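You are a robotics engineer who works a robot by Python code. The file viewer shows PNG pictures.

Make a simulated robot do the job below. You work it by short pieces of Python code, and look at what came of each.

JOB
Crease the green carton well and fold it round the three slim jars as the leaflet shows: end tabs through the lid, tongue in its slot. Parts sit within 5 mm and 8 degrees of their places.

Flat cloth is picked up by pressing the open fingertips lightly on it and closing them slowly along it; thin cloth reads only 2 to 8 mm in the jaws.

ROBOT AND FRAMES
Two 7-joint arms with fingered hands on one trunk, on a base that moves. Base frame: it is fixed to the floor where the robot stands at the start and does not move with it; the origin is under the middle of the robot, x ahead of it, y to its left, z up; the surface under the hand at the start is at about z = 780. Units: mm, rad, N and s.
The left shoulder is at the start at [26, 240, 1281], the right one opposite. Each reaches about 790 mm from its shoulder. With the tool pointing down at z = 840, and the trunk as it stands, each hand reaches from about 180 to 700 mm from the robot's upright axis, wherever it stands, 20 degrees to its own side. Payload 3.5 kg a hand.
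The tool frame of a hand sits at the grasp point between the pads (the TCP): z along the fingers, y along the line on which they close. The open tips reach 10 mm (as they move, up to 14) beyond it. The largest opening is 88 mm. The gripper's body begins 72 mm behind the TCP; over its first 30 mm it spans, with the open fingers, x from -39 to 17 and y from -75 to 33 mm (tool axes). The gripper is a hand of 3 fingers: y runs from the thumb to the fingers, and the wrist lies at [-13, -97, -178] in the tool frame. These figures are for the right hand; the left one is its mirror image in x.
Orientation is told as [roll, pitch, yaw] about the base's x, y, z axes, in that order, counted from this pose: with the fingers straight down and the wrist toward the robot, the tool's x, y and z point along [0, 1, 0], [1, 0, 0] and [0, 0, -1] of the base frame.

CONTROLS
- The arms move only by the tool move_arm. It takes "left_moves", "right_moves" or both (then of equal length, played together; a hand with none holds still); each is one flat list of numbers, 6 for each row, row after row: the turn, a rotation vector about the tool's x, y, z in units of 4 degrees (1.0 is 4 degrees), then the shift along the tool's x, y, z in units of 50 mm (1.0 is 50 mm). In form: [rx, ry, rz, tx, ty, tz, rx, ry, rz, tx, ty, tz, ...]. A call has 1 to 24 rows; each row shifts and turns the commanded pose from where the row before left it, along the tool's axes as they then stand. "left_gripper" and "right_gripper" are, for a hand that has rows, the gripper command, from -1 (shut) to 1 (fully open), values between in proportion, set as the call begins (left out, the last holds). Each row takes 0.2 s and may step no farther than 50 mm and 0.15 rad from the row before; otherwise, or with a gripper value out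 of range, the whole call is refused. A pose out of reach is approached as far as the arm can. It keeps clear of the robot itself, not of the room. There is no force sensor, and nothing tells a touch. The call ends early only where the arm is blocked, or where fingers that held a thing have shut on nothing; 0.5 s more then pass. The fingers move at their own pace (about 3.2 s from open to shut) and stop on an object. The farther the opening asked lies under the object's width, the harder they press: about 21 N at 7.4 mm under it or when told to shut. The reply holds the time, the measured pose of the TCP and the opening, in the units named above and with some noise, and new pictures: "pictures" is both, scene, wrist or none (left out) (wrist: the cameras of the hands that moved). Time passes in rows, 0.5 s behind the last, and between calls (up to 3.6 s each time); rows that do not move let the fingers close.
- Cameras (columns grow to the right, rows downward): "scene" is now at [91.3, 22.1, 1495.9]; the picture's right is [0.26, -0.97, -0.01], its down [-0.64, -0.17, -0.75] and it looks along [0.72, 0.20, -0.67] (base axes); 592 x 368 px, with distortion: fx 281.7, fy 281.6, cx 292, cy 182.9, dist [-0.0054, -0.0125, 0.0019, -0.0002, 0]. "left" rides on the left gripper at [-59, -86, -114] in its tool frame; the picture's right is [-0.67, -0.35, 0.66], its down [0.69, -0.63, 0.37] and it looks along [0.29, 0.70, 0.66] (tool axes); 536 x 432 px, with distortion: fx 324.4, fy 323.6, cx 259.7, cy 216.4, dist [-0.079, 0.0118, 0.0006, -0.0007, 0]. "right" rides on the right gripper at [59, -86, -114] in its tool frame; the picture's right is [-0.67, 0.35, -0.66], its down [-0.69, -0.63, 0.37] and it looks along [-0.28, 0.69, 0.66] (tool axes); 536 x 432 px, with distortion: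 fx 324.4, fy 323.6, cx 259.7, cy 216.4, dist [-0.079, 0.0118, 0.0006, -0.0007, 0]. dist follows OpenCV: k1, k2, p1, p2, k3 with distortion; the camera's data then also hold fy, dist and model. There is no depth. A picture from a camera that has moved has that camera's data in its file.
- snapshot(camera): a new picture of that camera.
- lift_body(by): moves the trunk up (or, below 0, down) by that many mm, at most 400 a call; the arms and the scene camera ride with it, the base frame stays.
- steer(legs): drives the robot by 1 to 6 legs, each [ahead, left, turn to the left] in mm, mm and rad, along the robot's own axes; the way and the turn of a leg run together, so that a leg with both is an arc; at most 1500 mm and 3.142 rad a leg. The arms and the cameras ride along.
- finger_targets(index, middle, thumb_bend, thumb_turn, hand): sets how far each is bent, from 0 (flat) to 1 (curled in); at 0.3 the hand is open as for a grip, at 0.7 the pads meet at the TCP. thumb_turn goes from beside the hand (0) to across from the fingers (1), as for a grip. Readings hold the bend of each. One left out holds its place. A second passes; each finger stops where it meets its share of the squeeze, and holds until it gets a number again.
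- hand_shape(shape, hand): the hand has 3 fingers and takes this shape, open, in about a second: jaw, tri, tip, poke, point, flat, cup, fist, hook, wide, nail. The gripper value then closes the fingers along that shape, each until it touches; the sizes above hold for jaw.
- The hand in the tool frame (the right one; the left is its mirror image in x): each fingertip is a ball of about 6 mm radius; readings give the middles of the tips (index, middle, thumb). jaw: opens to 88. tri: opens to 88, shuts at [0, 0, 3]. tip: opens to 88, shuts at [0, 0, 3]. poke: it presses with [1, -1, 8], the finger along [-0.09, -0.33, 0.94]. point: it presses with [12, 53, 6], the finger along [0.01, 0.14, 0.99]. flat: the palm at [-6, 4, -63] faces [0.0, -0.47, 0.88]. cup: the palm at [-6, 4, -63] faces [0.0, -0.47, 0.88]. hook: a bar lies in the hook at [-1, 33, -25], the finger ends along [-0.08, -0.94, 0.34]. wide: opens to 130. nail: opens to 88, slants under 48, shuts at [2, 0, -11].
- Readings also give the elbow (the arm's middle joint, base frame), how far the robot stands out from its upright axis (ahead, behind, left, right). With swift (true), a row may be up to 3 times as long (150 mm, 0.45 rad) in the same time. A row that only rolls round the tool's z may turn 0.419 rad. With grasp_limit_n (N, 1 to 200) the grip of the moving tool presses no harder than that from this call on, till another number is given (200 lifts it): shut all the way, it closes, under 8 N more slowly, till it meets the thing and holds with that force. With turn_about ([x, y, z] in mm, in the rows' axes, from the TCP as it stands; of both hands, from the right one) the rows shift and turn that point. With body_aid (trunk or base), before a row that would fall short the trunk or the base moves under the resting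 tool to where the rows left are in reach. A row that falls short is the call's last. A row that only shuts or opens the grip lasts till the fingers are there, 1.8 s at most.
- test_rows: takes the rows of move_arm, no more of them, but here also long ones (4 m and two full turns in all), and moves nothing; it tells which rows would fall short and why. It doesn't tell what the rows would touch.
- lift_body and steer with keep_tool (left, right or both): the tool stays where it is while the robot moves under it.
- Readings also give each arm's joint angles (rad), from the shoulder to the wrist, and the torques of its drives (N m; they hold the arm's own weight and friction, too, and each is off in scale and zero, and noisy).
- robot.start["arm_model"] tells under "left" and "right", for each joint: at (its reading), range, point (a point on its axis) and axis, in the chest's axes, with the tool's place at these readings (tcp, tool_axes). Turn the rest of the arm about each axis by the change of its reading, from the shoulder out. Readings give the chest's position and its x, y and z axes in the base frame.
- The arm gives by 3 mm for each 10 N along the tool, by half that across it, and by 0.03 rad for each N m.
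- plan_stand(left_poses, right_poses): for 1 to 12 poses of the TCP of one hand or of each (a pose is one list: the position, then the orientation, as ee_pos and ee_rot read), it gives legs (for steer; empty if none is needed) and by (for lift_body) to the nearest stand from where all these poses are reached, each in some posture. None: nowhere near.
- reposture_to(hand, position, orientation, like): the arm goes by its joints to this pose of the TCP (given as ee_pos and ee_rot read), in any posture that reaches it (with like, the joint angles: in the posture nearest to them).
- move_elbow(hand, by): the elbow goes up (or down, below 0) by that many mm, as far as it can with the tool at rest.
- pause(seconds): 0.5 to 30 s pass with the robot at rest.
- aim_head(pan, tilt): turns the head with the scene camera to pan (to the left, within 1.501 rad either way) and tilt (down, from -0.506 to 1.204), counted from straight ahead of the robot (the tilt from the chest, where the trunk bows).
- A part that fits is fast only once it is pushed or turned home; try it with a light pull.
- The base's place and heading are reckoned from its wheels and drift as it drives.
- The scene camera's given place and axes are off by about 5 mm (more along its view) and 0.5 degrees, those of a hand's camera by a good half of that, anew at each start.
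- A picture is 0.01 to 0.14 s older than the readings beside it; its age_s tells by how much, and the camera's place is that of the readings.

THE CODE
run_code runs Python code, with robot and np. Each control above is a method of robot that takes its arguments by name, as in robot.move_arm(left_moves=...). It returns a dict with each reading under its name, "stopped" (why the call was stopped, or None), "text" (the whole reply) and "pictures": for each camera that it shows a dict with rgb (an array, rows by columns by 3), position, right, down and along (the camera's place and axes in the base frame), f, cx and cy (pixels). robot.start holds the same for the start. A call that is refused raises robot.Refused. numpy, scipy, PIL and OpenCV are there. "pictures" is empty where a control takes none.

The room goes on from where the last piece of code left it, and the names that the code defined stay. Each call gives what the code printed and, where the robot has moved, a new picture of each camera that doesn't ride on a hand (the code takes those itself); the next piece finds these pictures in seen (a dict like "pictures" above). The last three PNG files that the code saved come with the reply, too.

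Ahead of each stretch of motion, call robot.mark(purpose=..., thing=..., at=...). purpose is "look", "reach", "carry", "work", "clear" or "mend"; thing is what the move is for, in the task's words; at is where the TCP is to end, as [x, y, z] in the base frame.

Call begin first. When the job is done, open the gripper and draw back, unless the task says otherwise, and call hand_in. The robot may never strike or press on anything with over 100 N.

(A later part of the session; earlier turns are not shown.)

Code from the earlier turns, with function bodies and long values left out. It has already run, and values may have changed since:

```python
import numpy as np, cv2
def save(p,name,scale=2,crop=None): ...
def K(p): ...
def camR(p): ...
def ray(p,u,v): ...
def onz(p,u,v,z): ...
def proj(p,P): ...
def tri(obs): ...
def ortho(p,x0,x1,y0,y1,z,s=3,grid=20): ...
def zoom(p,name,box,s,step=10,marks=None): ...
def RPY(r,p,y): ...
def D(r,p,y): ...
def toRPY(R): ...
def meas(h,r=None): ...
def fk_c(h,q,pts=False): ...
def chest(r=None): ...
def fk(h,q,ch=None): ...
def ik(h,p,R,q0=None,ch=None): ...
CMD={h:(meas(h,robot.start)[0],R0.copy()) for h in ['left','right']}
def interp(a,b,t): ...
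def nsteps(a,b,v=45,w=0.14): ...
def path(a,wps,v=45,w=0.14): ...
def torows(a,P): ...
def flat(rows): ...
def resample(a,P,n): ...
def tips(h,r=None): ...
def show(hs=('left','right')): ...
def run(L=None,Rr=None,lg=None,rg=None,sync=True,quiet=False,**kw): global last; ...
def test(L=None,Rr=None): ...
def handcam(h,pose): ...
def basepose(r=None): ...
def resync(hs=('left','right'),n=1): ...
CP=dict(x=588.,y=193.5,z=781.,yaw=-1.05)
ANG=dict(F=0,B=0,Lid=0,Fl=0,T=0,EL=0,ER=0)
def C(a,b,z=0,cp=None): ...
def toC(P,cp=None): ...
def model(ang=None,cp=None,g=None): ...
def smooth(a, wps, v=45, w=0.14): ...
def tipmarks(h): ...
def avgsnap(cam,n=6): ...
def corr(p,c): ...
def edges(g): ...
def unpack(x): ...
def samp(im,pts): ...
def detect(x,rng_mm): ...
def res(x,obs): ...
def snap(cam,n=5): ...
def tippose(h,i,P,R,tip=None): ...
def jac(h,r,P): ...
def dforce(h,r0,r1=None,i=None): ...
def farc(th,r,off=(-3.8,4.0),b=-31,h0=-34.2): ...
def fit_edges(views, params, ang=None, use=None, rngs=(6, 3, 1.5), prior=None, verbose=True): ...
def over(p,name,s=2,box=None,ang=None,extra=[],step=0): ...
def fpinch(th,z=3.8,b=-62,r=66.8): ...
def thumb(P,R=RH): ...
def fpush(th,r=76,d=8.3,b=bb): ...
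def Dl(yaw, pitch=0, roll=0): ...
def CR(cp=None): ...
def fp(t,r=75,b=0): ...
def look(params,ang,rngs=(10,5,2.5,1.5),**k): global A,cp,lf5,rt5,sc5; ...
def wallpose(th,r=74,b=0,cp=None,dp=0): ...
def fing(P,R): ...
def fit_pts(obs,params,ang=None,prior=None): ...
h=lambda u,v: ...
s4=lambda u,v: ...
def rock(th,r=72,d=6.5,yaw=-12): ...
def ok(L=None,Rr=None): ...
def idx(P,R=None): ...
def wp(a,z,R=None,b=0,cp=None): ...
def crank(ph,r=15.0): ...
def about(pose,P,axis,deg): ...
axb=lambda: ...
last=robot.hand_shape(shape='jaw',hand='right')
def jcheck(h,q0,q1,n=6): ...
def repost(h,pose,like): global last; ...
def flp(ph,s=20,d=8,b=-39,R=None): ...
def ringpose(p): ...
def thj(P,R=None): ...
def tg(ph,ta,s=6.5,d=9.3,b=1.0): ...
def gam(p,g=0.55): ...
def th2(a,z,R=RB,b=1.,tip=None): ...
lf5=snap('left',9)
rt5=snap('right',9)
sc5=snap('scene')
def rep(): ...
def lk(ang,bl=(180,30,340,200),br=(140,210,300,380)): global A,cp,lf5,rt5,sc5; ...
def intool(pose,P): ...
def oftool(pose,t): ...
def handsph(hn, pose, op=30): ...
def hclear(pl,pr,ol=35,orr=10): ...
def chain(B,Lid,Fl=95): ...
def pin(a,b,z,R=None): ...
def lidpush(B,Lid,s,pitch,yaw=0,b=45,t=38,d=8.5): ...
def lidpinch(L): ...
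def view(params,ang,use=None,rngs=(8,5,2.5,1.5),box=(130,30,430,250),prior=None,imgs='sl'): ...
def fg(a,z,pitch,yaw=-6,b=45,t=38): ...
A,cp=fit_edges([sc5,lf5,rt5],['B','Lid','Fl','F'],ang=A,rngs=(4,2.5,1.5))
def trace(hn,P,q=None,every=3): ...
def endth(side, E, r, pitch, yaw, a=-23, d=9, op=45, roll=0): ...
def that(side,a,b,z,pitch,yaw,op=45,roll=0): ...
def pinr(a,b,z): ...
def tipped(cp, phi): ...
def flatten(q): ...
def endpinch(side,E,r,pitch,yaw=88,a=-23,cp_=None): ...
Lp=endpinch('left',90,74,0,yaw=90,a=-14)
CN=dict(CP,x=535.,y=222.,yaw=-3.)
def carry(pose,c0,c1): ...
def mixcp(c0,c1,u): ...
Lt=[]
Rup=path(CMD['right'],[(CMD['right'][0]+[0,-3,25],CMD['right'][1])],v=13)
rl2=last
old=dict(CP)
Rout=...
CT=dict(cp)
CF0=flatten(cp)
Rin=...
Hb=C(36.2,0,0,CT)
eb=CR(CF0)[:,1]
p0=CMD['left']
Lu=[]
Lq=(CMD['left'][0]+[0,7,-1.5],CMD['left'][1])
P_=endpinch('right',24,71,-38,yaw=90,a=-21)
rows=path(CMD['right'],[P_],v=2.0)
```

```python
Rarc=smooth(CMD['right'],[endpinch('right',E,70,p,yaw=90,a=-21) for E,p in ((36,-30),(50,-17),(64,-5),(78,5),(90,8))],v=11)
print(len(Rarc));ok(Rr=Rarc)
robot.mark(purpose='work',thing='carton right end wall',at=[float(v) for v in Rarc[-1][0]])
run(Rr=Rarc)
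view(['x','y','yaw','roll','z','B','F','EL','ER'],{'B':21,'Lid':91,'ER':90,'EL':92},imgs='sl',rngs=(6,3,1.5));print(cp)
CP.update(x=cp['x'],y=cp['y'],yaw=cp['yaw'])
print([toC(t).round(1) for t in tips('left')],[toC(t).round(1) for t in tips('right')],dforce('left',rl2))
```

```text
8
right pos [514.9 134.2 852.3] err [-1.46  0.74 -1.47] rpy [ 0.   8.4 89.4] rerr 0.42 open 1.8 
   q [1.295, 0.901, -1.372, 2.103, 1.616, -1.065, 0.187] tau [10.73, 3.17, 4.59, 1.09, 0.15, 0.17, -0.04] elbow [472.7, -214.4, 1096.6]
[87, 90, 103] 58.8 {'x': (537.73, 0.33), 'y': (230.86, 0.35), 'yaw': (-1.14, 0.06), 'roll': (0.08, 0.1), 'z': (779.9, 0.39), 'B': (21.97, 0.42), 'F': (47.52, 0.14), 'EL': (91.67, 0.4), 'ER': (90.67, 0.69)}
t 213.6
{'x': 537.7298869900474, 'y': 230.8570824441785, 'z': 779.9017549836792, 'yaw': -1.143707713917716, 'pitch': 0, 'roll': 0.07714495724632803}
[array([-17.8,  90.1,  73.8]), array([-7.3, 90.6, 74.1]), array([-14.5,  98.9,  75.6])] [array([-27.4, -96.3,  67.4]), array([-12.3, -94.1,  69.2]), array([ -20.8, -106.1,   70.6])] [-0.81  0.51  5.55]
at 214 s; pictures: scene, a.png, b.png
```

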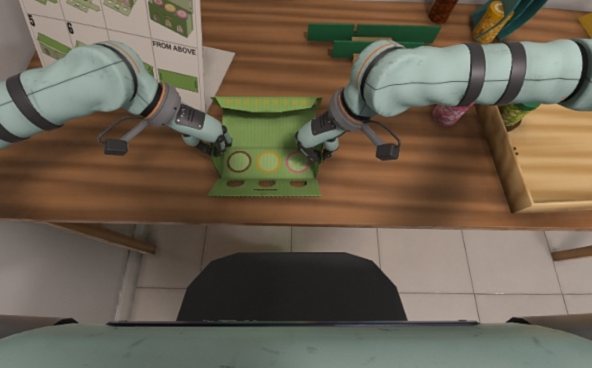

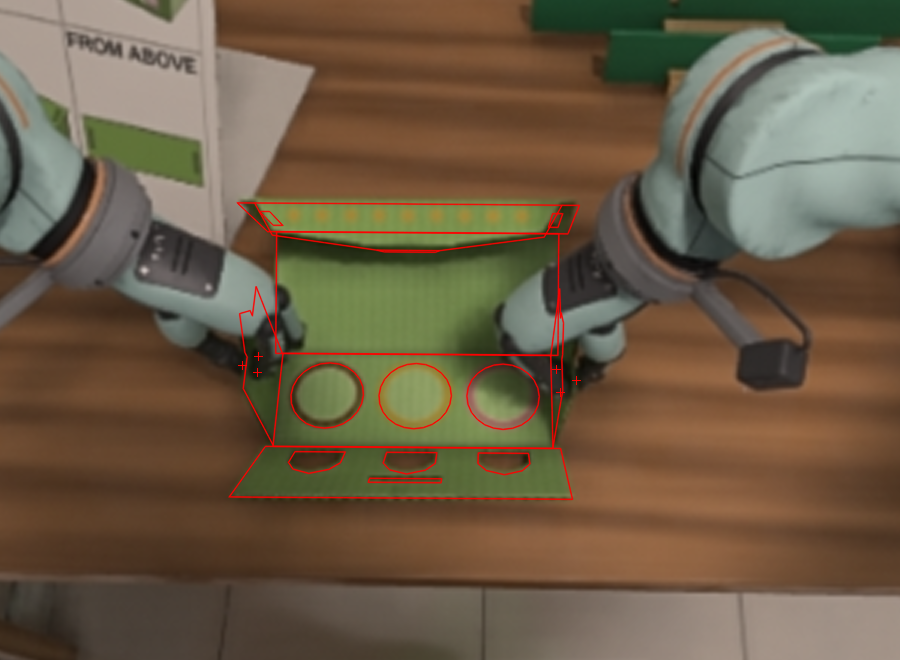

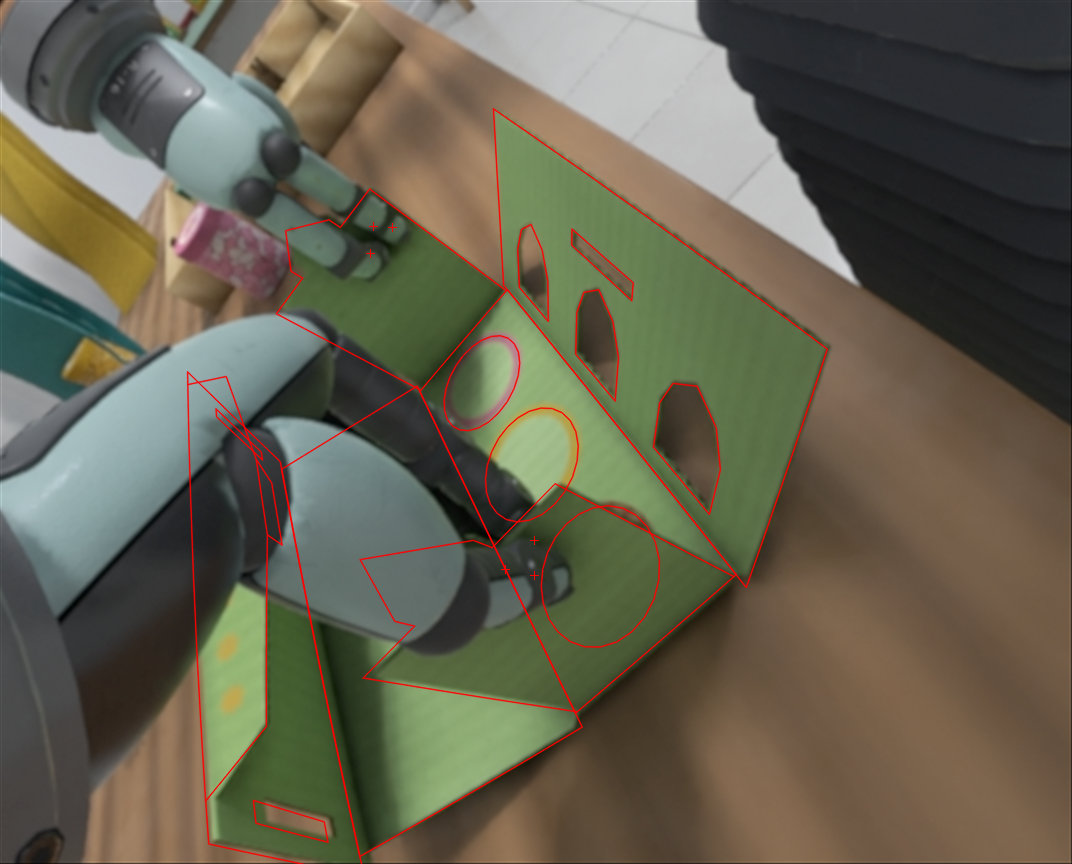

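```python
Es=[92,96,102,110,120,132,144,156,166,173,176.5,176.5]
Rfin=[endth('right',E,np.interp(E,[90,176],[71,67]),np.interp(E,[90,150,176],[8,0,-2]),np.interp(E,[90,150],[90,80]),a=np.interp(E,[90,120],[-21,-23]),d=np.interp(E,[90,120],[8,9.3]),op=min(40,5.4*(k+1)+2)) for k,E in enumerate(Es)]
print([hclear(CMD['left'],p,0,40) for p in Rfin]);ok(Rr=Rfin)
robot.mark(purpose='work',thing='carton right end wall',at=[float(v) for v in Rfin[-1][0]])
rr2=last
run(Rr=Rfin,rg=-0.09,grasp_limit_n=200)
print([toC(t).round(1) for t in tips('right')],dforce('right',rr2,i=2))
view(['x','y','yaw','B','F','EL','ER'],{'B':21,'Lid':91,'ER':175,'EL':92},imgs='rl',rngs=(6,3,1.5));CP.update(cp)
```

```text
[94, 87, 78, 66, 53, 40, 31, 28, 28, 30, 30, 30]
right pos [517.9 229.1 800.6] err [-1.3   2.08  2.51] rpy [ 0.1 -1.1 79.1] rerr 0.96 open 44.3 
   q [1.14, 0.62, -1.361, 1.929, 1.194, -0.942, 0.463] tau [7.34, 2.93, 0.89, 0.43, -0.03, -0.31, -0.09] elbow [474.2, -152.4, 1022.5]
[array([-20.4,  24.7,  17.2]), array([-6.4, 21.3, 16.9]), array([-24.8, -33.4,  17.7])] [-0.76 -1.6  11.18]
[77, 87, 63] 48.0 {'x': (538.04, 0.32), 'y': (231.25, 0.3), 'yaw': (-1.24, 0.06), 'B': (21.93, 0.55), 'F': (47.5, 0.12), 'EL': (93.1, 0.45), 'ER': (170.02, 4.27)}
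t 216.5
at 216 s; pictures: scene, b.png, c.png
```

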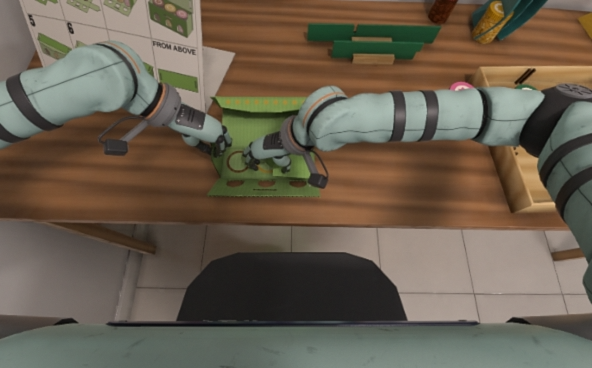

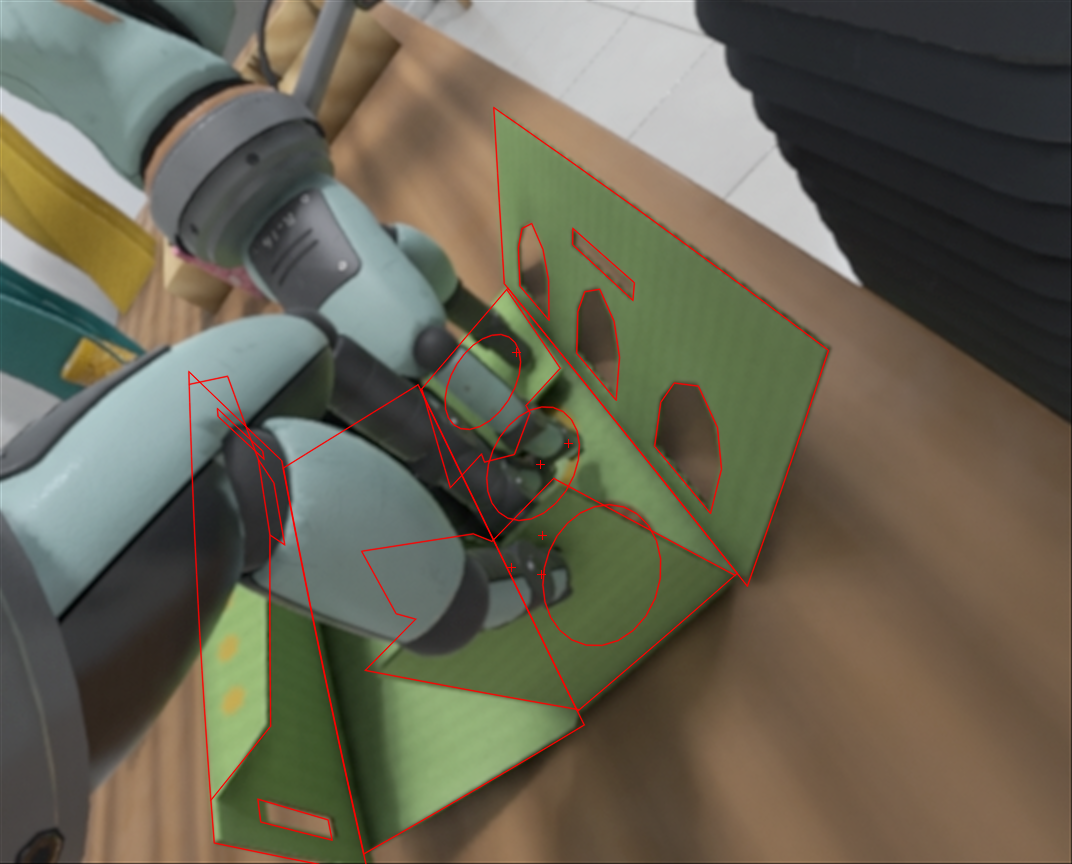

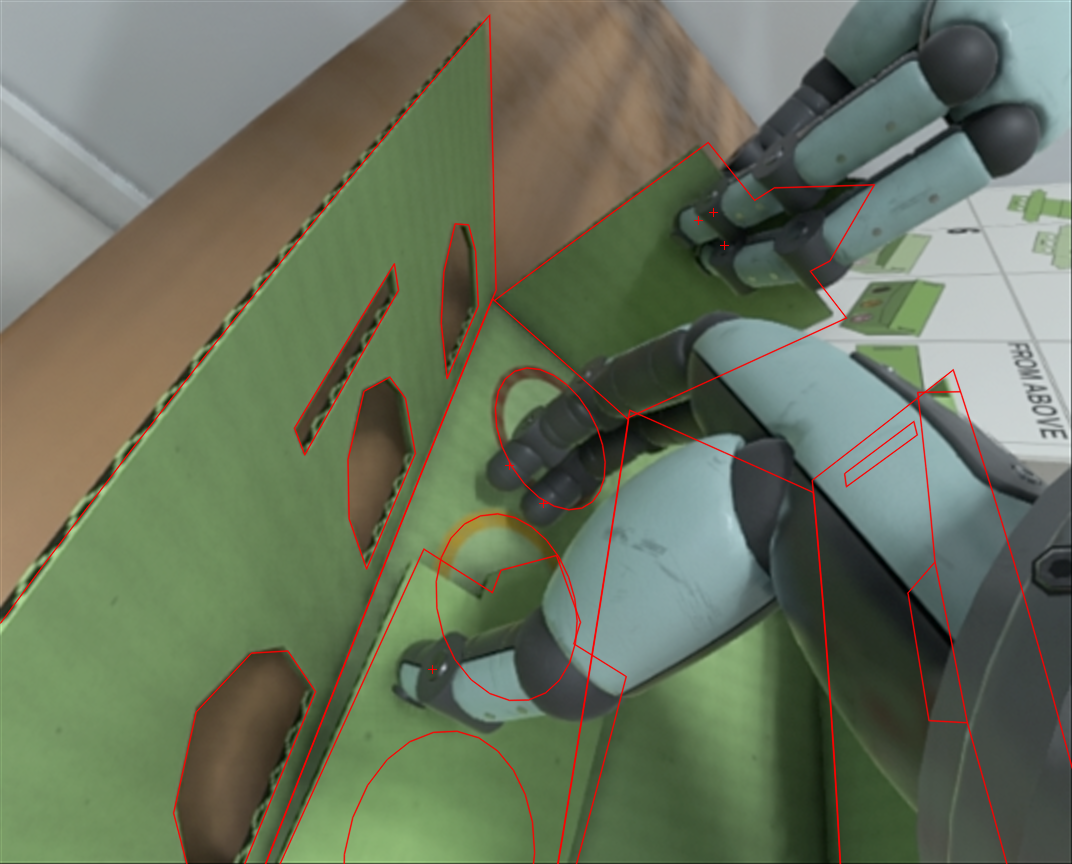

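```python
p0,R_=CMD['right']
RG=D(0,0,15)
Rx=smooth(CMD['right'],[(p0+[0,-3,40],R_),(p0+[0,-8,95],R_),(p0+[8,-45,135],Dl(68)),((590,40,950),Dl(42)),((648,-160,925),RG)],v=40)
trace('right',Rx);ok(Rr=Rx);print([hclear(CMD['left'],p,0,70) for p in Rx])
robot.mark(purpose='reach',thing='pink jar',at=[653,-168,852])
run(Rr=Rx,rg=0.85,quiet=False)
view(['x','y','yaw','B','F','EL','ER'],{'B':21,'Lid':91,'ER':92,'EL':92},imgs='sl',rngs=(6,3,1.5),box=(130,30,592,250));CP.update(cp)
zoom(rt5,'c.png',(0,0,536,432),2,50);
```

```text
0 [ 1.18  0.67 -1.32  2.    1.26 -0.98  0.48] 0.0 0.07
3 [ 1.35  0.86 -1.22  2.21  1.44 -1.15  0.8 ] 0.0 0.15
6 [ 1.27  1.16 -1.12  2.26  1.45 -1.14  0.9 ] 0.0 0.1
9 [ 1.07  1.39 -0.95  2.19  1.48 -1.09  0.86] 0.0 0.09
12 [ 0.85  1.52 -0.81  2.03  1.49 -0.99  0.78] 0.0 0.06
13 [ 0.8   1.54 -0.8   1.96  1.49 -0.94  0.75] 0.0 0.07
[10, 11, 24, 52, 87, 126, 165, 206, 247, 287, 327, 360, 384, 408]
right pos [ 645.6 -161.5  923.3] err [-2.4 -1.5 -1.7] rpy [-0.3  0.1 15. ] rerr 0.31 open 80.6 
   q [1.061, 1.625, -1.124, 2.0, 1.457, -0.819, 0.787] tau [8.28, 6.91, 6.07, -0.76, -0.04, 0.29, -0.01] elbow [315.1, -337.7, 1185.5]
[96, 95, 0] 29.8 {'x': (538.57, 0.46), 'y': (230.81, 0.41), 'yaw': (-0.98, 0.08), 'B': (21.14, 0.58), 'F': (47.48, 0.18), 'EL': (92.88, 0.61), 'ER': (90.37, 0.43)}
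t 219.7
at 220 s; pictures: scene, a.png, b.png, c.png
```

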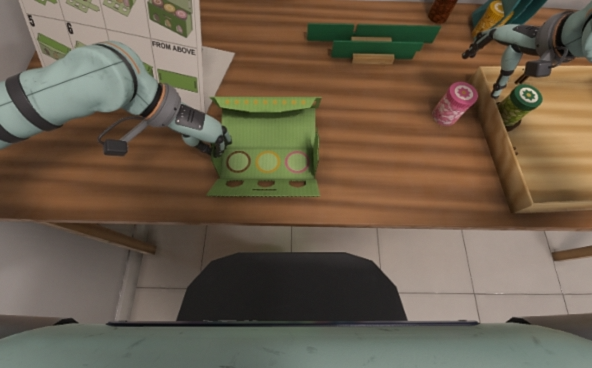

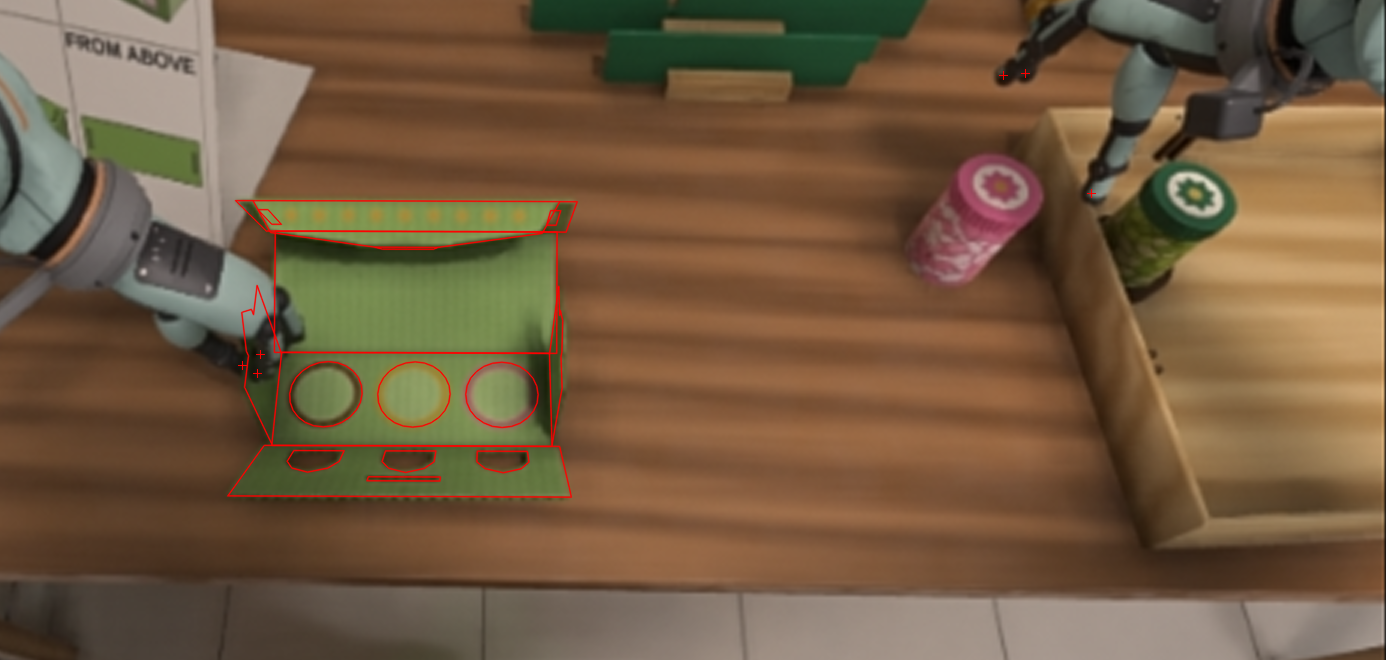

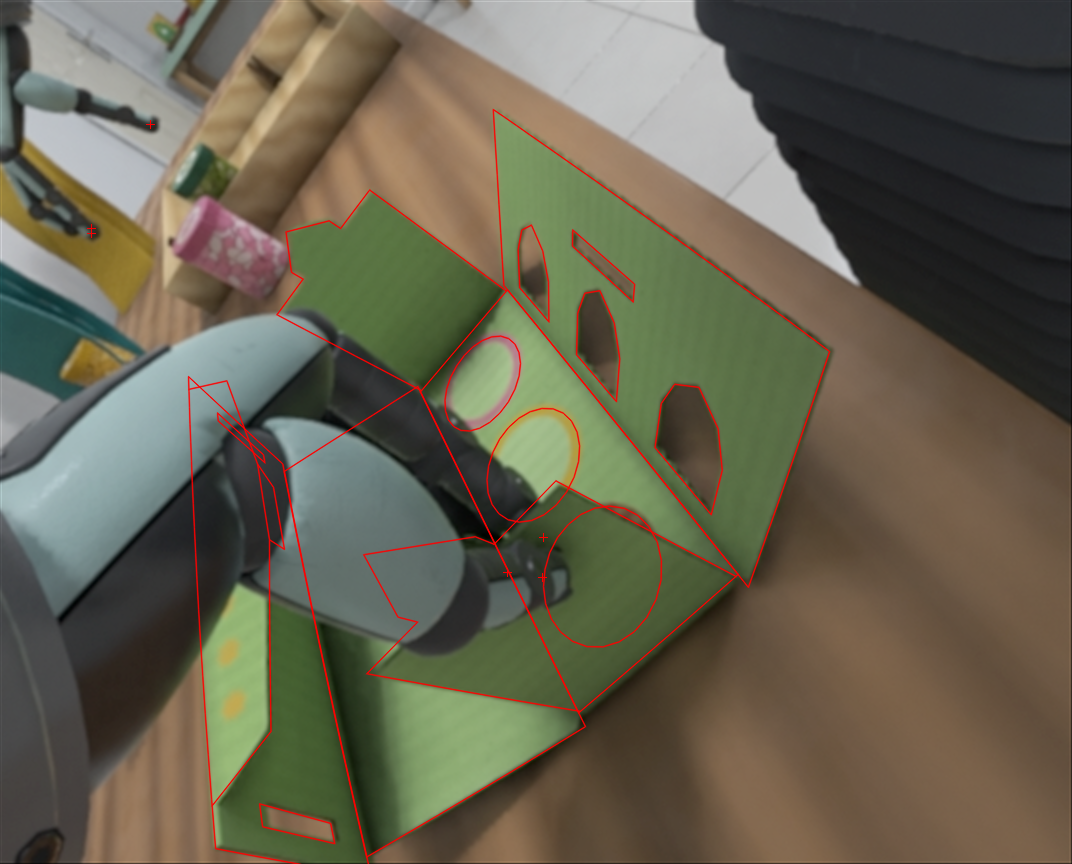

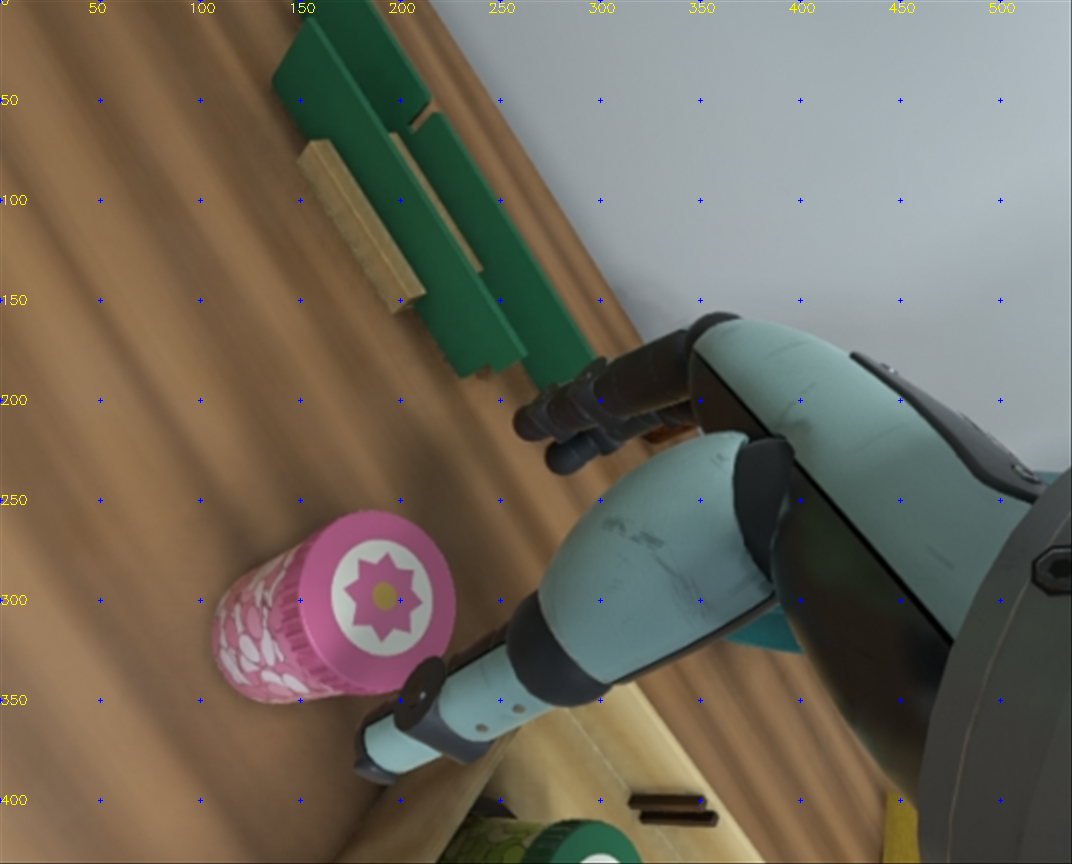

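```python
ANG.update(ER=90.4,EL=92,B=21,Lid=91,F=47.5)
X,e=tri([(rt5,192,298),(sc5,463.3,92.3)]);print(X,e)
def cyl(x,y,z0,z1,r,r0=None):
    t=np.linspace(0,2*np.pi,49);return [np.c_[x+rr*np.cos(t),y+rr*np.sin(t),0*t+z] for z,rr in ((z0,r0 or r),(z1,r))]+[[np.array([x,y,z1])]]
M=cyl(X[0],X[1],779,X[2],27.5)
zoom(rt5,'c.png',(90,230,260,370),6,10,M);zoom(sc5,'a.png',(420,70,490,135),12,10,M);zoom(lf5,'b.png',(70,85,160,160),10,10,M);
```

```text
[ 652.9  -167.27  860.69] [0.01, 0.01]
at 220 s; pictures: c.png, a.png, b.png
```

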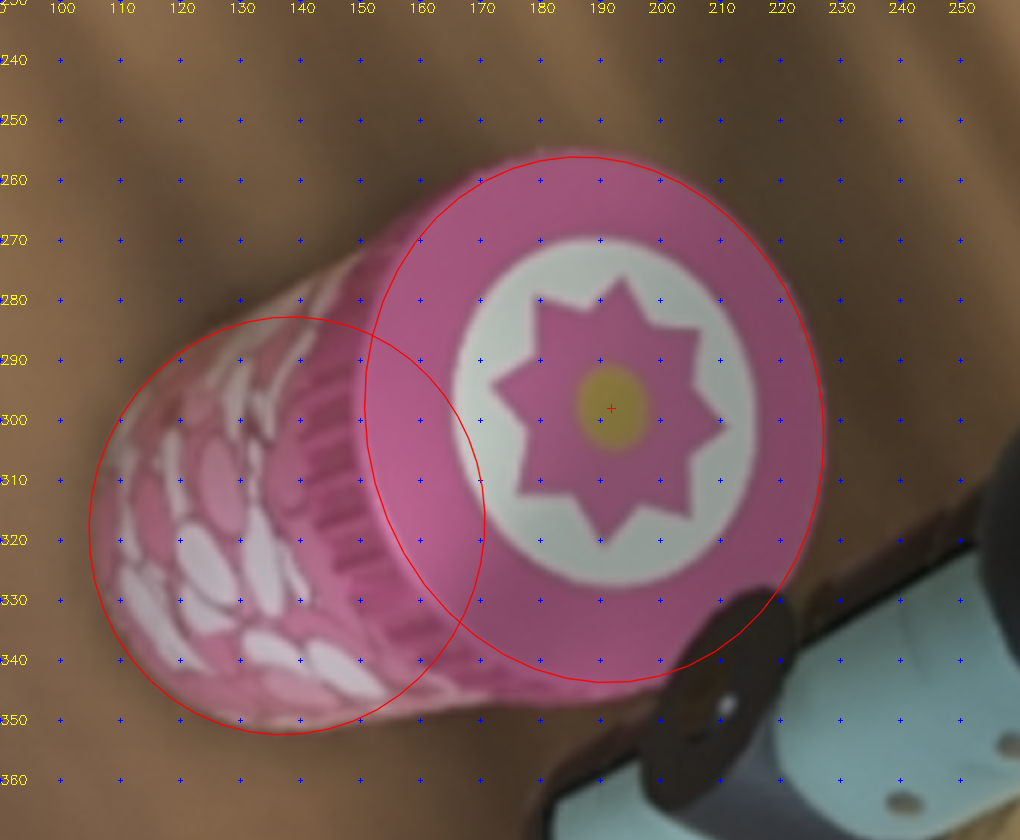

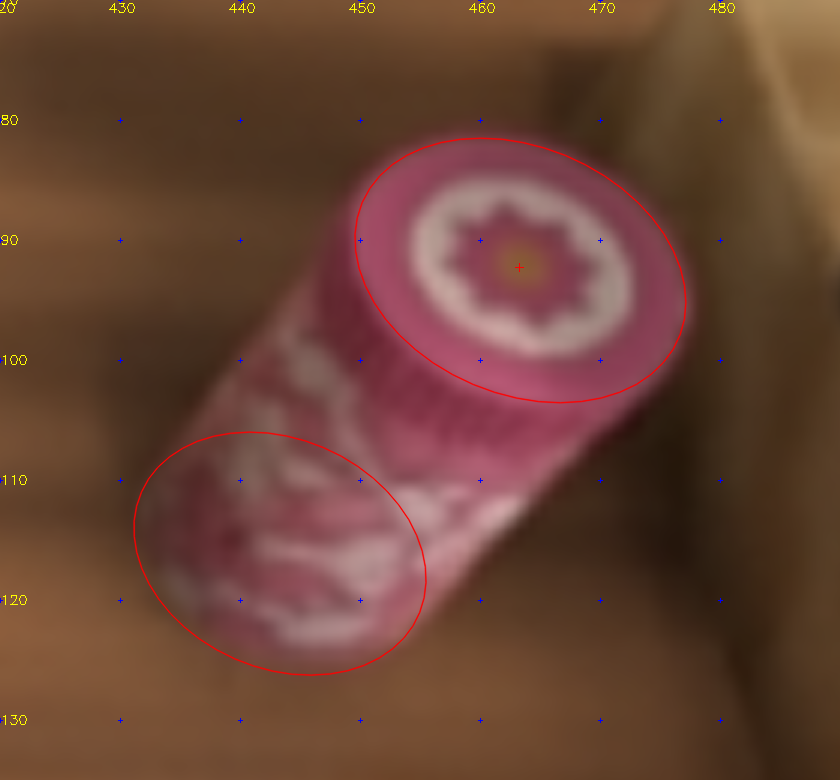

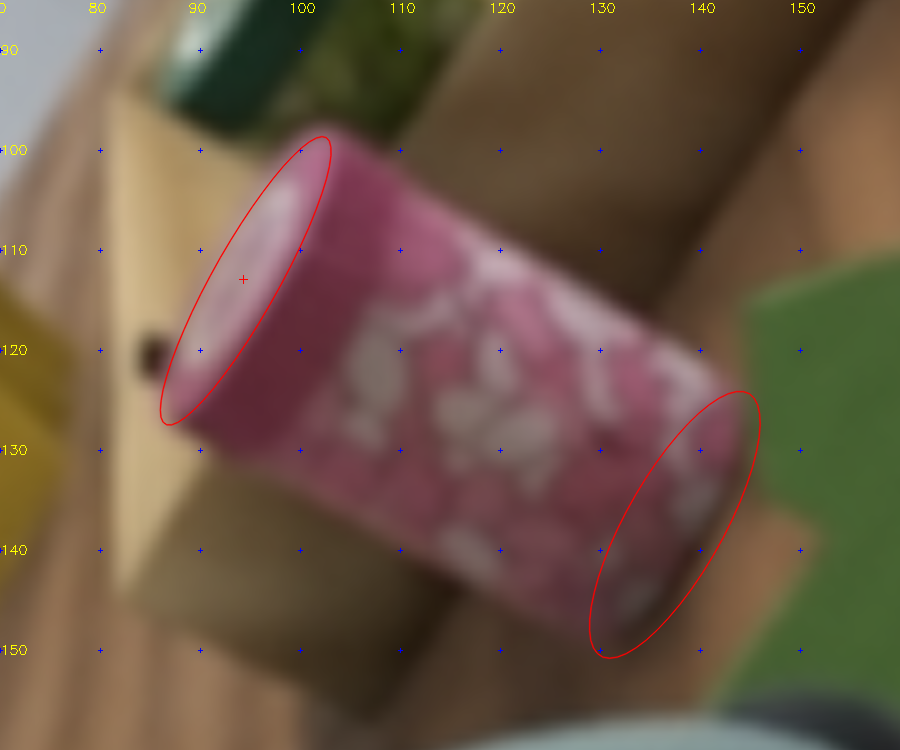

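```python
def jarpose(hn,P,R,depth=20):
    # TCP pose that holds a jar whose top centre is P
    return tippose(hn,0,np.array(P,float)-[0,0,depth],R,[-1 if hn=='right' else 1,0,3])
JH=81.7
Gp=jarpose('right',[652.9,-167.3,860.7],RG)
rows=smooth(CMD['right'],[(Gp[0]+[0.5,0.5,40],RG),(Gp[0]+[1,0.7,1],RG)],v=25);ok(Rr=rows)
run(Rr=rows,quiet=True);rr3=last
run(Rr=[rows[-1]],rg=-1);print(last['right_fingertips'])
rt5=snap('right');zoom(rt5,'c.png',(120,140,400,400),3,0,cyl(652.9,-167.3,779,860.7,28));
```

```text
right pos [ 655.  -164.   843.9] err [ 1.36  1.63 -0.8 ] rpy [-0.4  0.2 15.1] rerr 0.45 open 44.9 
   q [0.925, 1.478, -1.155, 1.876, 1.218, -0.693, 0.817] tau [8.63, 8.09, 6.07, 0.21, -0.09, 0.28, -0.01] elbow [334.5, -332.2, 1140.3]
[[4.8, 30.0, 4.0], [-10.3, 29.9, 2.8], [1.0, -28.7, 3.6]]
at 224 s; pictures: scene, c.png
```

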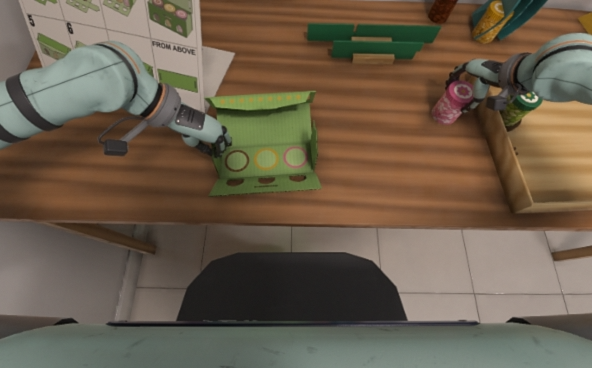

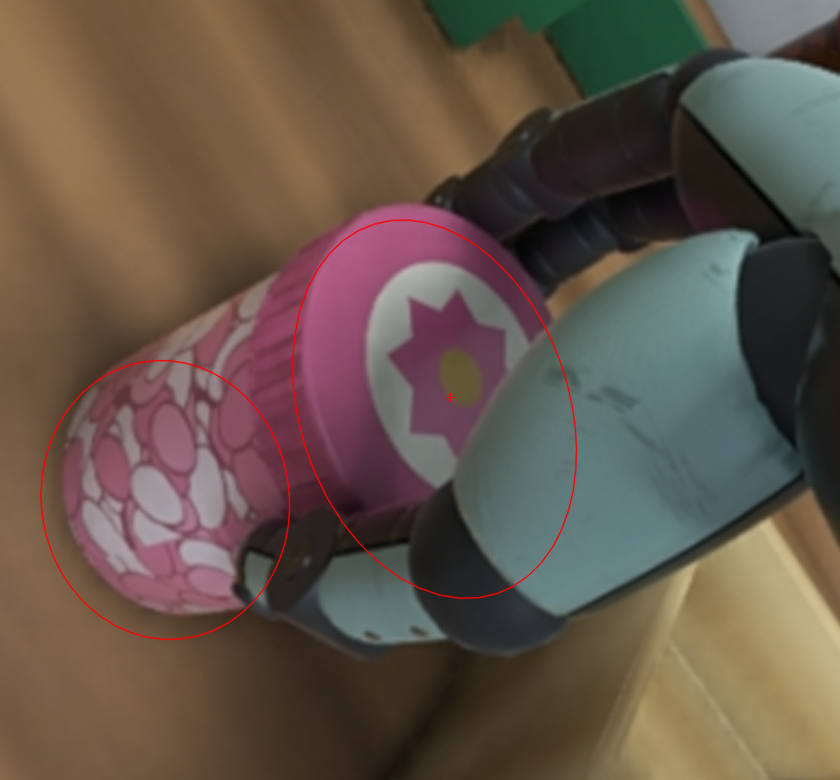

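```python
CP.update(yaw=2.5,x=541)
look(['x','y','yaw','z','roll','B','F','EL','ER'],{},rngs=(10,6,3,1.5));print(cp);CP.update(x=cp['x'],y=cp['y'],yaw=cp['yaw']);show(['left'])
def capcen(p,P0,rad=7):
    # centre of the white disc on a jar's cap near the guess P0
    P=np.array(P0,float)
    for it in range(4):
        g=np.mgrid[-24:24.1:.5,-24:24.1:.5].reshape(2,-1).T;g=g[np.hypot(*g.T)<23]
        uv=proj(p,np.c_[P[0]+g[:,0],P[1]+g[:,1],np.full(len(g),P[2])]);col=samp(p['rgb'].astype(np.float32),uv[None])[0]
        w=col.min(1);w=np.clip(w-np.percentile(w,55),0,None);w=np.minimum(w,np.percentile(w,88))
        P[:2]+=(g*w[:,None]).sum(0)/w.sum()
    return P,proj(p,P)[0]
Ps,uv=capcen(sc5,[655,-166,861]);X,e=tri([(rt5,120+461/3,140+377/3),(sc5,*uv)]);print(Ps,X,e)
JT={'right':intool(meas('right'),X)};print(JT)
def place(hn,b,h,R,a=3.3): return tippose(hn,0,C(a,b,JH+h),R,JT[hn])
p0=CMD['right'][0];RP=D(0,0,14)
Hv=place('right',-58,22,RP)
rows=smooth(CMD['right'],[(p0+[-3,4,45],RG),(p0+[-40,110,112],RG),(Hv[0]+[14,-62,104],RP),(Hv[0]+[1,4,100],RP),(Hv[0]+[0,4,55],RP),Hv],v=38)
for r_ in rows: print(toC(oftool(r_,JT['right'])).round()-[0,0,JH],end=' ')
trace('right',rows);ok(Rr=rows)
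```

```text
[95, 90, 0] 29.4 {'x': (545.66, 0.47), 'y': (234.15, 0.51), 'yaw': (3.43, 0.09), 'z': (780.75, 0.55), 'roll': (-0.09, 0.15), 'B': (20.2, 0.91), 'F': (47.37, 0.2), 'EL': (95.37, 0.61), 'ER': (88.77, 0.49)}
t 223.7
{'x': 545.6608981350398, 'y': 234.15267139311607, 'z': 780.7499493518947, 'yaw': 3.4347304047796094, 'pitch': 0, 'roll': -0.08839637538839674}
left pos [523.9 323.4 855.7] err [-1.62 -1.98  1.9 ] rpy [ -0.1   1.  -93. ] rerr 0.17 open 0.9 
   q [0.819, 1.126, -0.888, 2.129, 1.881, -1.192, -0.293] tau [11.53, 7.08, 3.68, 1.13, -0.02, 0.01, -0.04] elbow [385.6, 659.5, 1052.6]
[ 656.38 -163.08  861.  ] [ 662.06 -168.18  855.04] [0.64, 0.64]
{'right': array([ -5.95,   5.69, -11.11])}
[  89.  -408.    28.3] [  83.  -393.    59.3] [  75.  -365.    79.3] [  67.  -334.    94.3] [  58.  -301.   104.3] [  49.  -267.   111.3] [  40.  -234.   117.3] [  31.  -199.   121.3] [  22.  -165.   124.3] [  15.  -130.   126.3] [ 10.  -95.  125.3] [  6.  -60.  123.3] [  4.  -54.   93.3] [  4.  -55.   57.3] [  3.  -58.   22.3] 0 [ 0.97  1.54 -1.13  1.92  1.33 -0.74  0.79] 0.0 0.11
3 [ 1.12  1.55 -1.08  2.18  1.37 -1.04  1.13] 0.0 0.14
6 [ 1.3   1.33 -1.12  2.36  1.38 -1.42  1.59] 0.0 0.16
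9 [ 1.52  0.98 -1.25  2.37  1.48 -1.76  2.05] 0.0 0.14
12 [ 1.6   0.68 -1.39  2.25  1.43 -1.85  2.28] 0.0 0.1
14 [ 1.48  0.64 -1.53  2.2   1.18 -1.76  2.28] 0.0 0.12
at 224 s; pictures: scene
```

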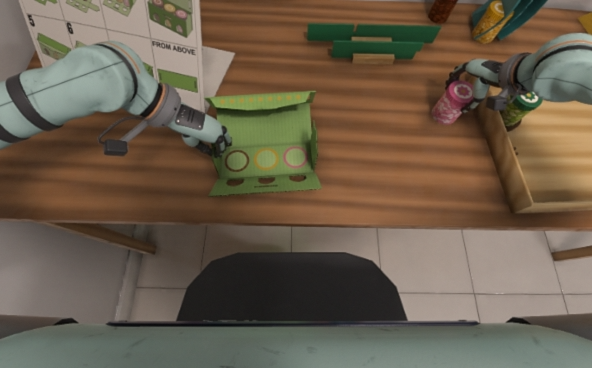

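```python
X=onz(rt5,120+461/3,140+377/3,860.7);JT={'right':intool(meas('right'),X)};print(X,JT)
Hv=place('right',-58,22,RP)
rows=smooth(CMD['right'],[(p0+[-3,4,45],RG),(p0+[-40,110,112],RG),(Hv[0]+[14,-62,104],RP),(Hv[0]+[1,4,100],RP),(Hv[0]+[0,4,55],RP),Hv],v=38)
pl,Rl=CMD['left']
Lrel=[(pl+[0,0.5*k,0.5*k],Rl) for k in range(1,4)]
Lrel+=smooth(Lrel[-1],[(pl+[0,3,30],Rl),(pl+[5,5,70],Rl),((590,345,975),Dl(-62,-6)),((670,345,1000),Dl(-25,-12))],v=30)
print(len(rows),len(Lrel));trace('left',Lrel);ok(L=Lrel,Rr=rows)
print([hclear(Lrel[min(i,len(Lrel)-1)],r_,60,50) for i,r_ in enumerate(rows)])
robot.mark(purpose='carry',thing='pink jar',at=[float(v) for v in place('right',-62,0,RP)[0]])
run(L=Lrel,Rr=rows,lg=0.85,sync=False)
view(['x','y','yaw','B','F','EL','ER'],{'EL':91,'ER':89},imgs='slr',rngs=(8,4,1.5));CP.update(cp)
print(dforce('right',rr3))
```

```text
[ 657.13 -166.43  860.7 ] {'right': array([ -3.02,   1.37, -16.78])}
14 14
0 [ 0.82  1.12 -0.89  2.11  1.88 -1.19 -0.31] 0.0 0.01
3 [ 0.87  1.17 -0.87  2.15  1.96 -1.22 -0.27] 0.0 0.07
6 [ 0.94  1.29 -0.77  2.2   2.   -1.16 -0.06] 0.0 0.1
9 [ 0.96  1.33 -0.74  2.18  1.73 -1.04  0.37] 0.0 0.18
12 [ 1.03  1.24 -0.75  2.17  1.37 -1.19  0.98] 0.0 0.2
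13 [ 1.05  1.19 -0.76  2.15  1.27 -1.29  1.17] 0.0 0.19
[396, 389, 370, 335, 296, 260, 232, 210, 175, 142, 115, 123, 133, 151]
left pos [669.8 343.5 999.4] err [-0.2 -1.5 -0.6] rpy [  0.  -12.3 -25. ] rerr 0.26 open 78.1 
   q [1.091, 1.216, -0.808, 2.168, 1.267, -1.267, 1.199] tau [14.35, 6.63, 4.7, 0.23, -0.15, 0.15, -0.01] elbow [411.9, 660.5, 1122.1]
right pos [552.6 179.  865.7] err [ 2.23 -0.05 -2.02] rpy [ 0.   0.2 14.3] rerr 0.37 open 43.6 
   q [1.377, 0.641, -1.456, 2.182, 1.148, -1.796, 2.204] tau [11.51, 2.92, 5.98, 1.8, -0.47, -0.09, -0.03] elbow [504.8, -139.5, 1086.7]
[84, 11, 44] 19.1 {'x': (543.63, 0.37), 'y': (233.91, 0.34), 'yaw': (2.52, 0.09), 'B': (20.43, 0.47), 'F': (47.98, 0.23), 'EL': (91.74, 0.27), 'ER': (89.13, 0.22)}
t 227.8
[ 2.02  1.75 -7.72]
at 228 s; pictures: scene, a.png, b.png, c.png
```

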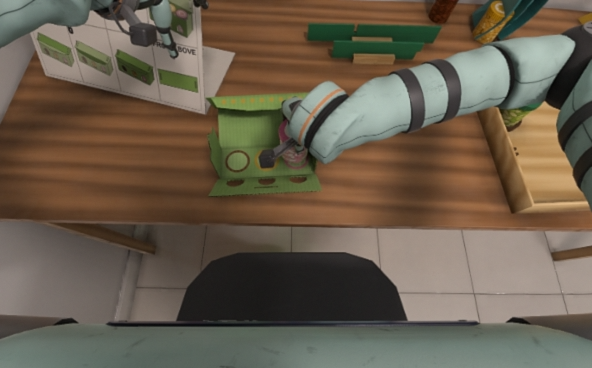

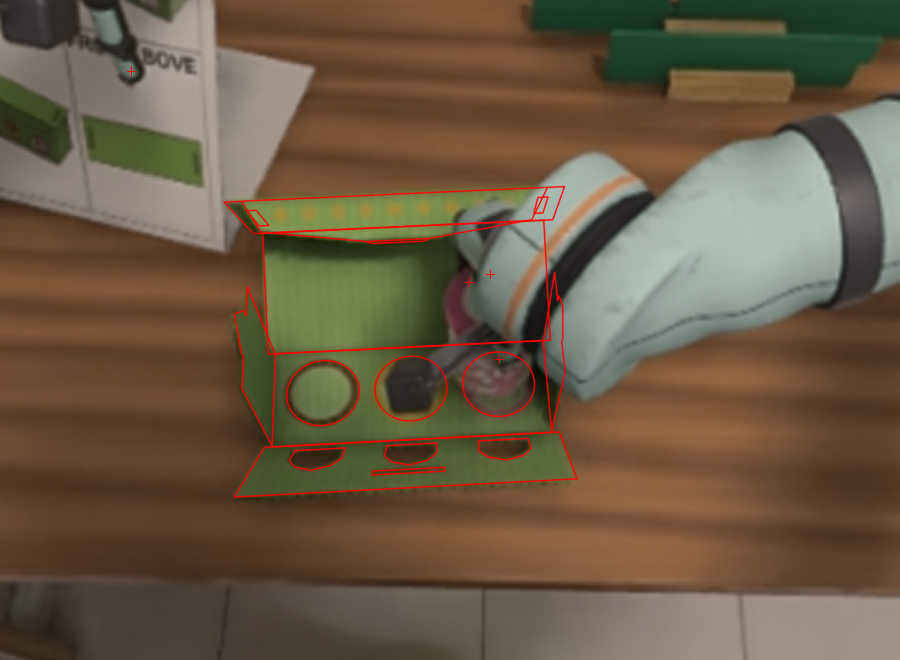

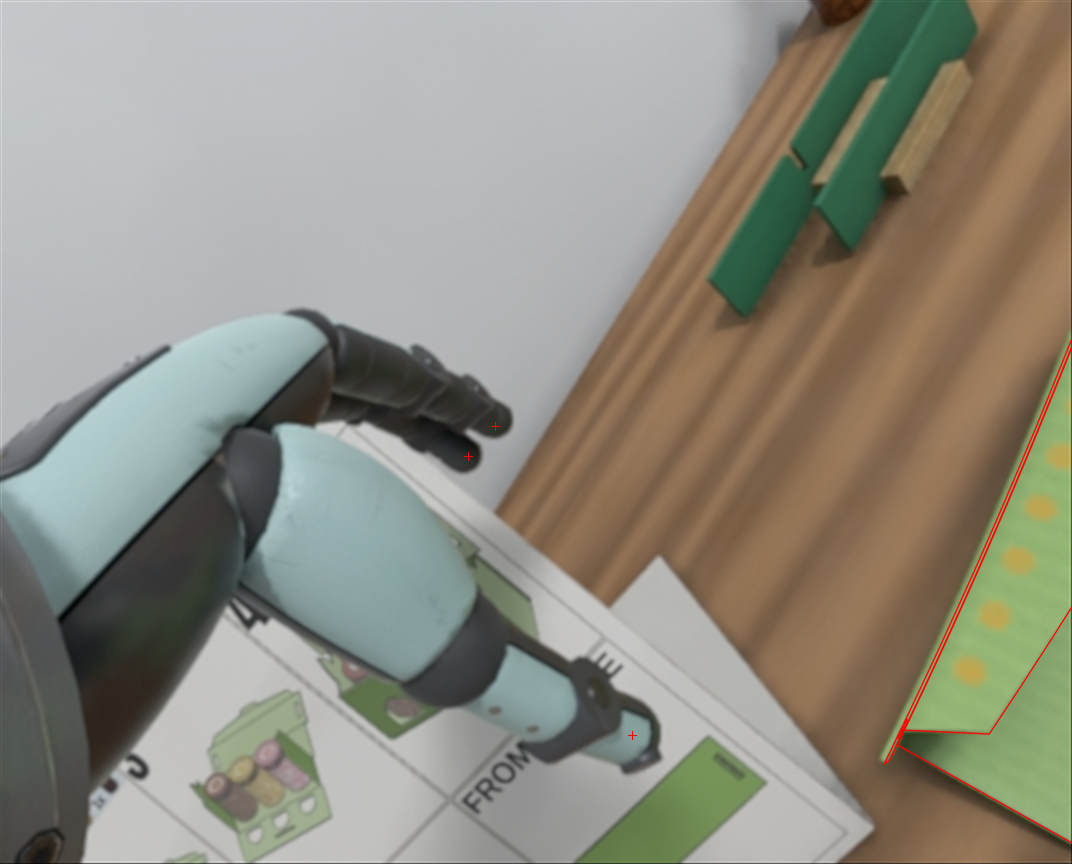

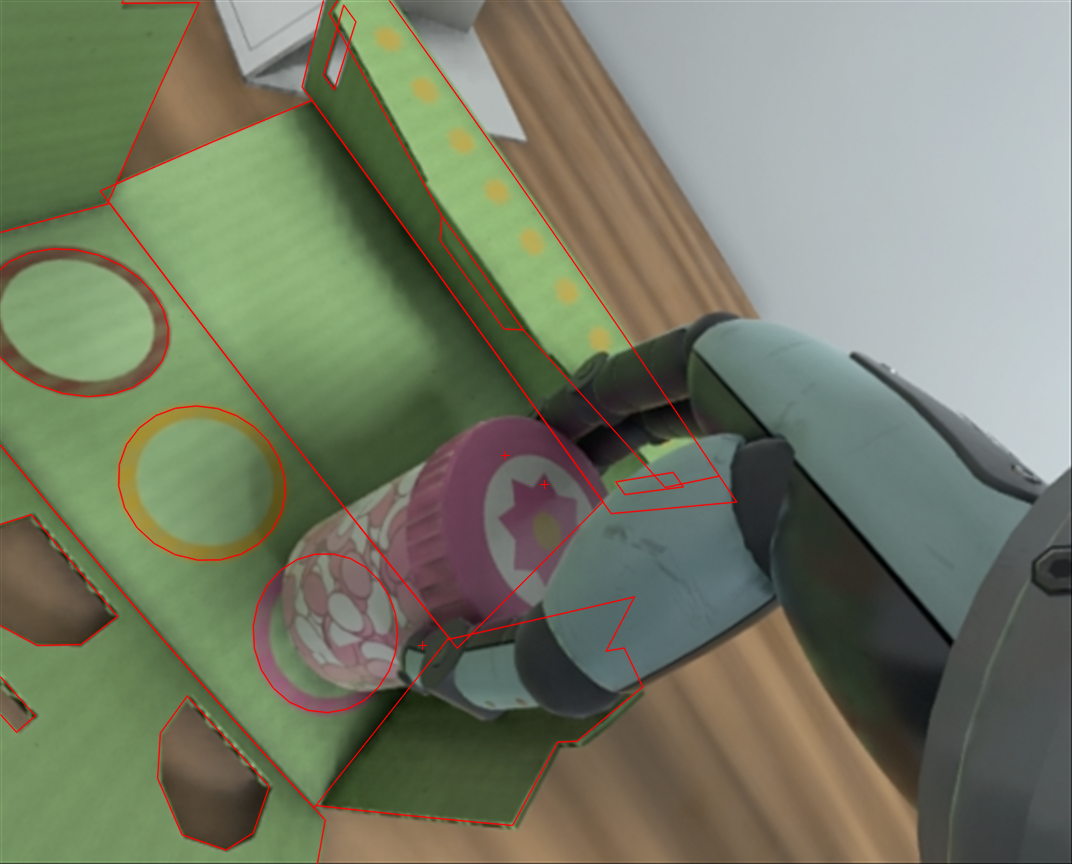

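```python
T_=oftool(meas('right'),JT['right']);print(toC(T_))
M=cyl(T_[0],T_[1],T_[2]-JH,T_[2],28,26)
zoom(rt5,'c.png',(110,190,330,380),5,0,M);zoom(sc5,'a.png',(260,105,320,180),12,0,M);
```

```text
[  8.56 -57.92 101.68]
at 228 s; pictures: c.png, a.png
```

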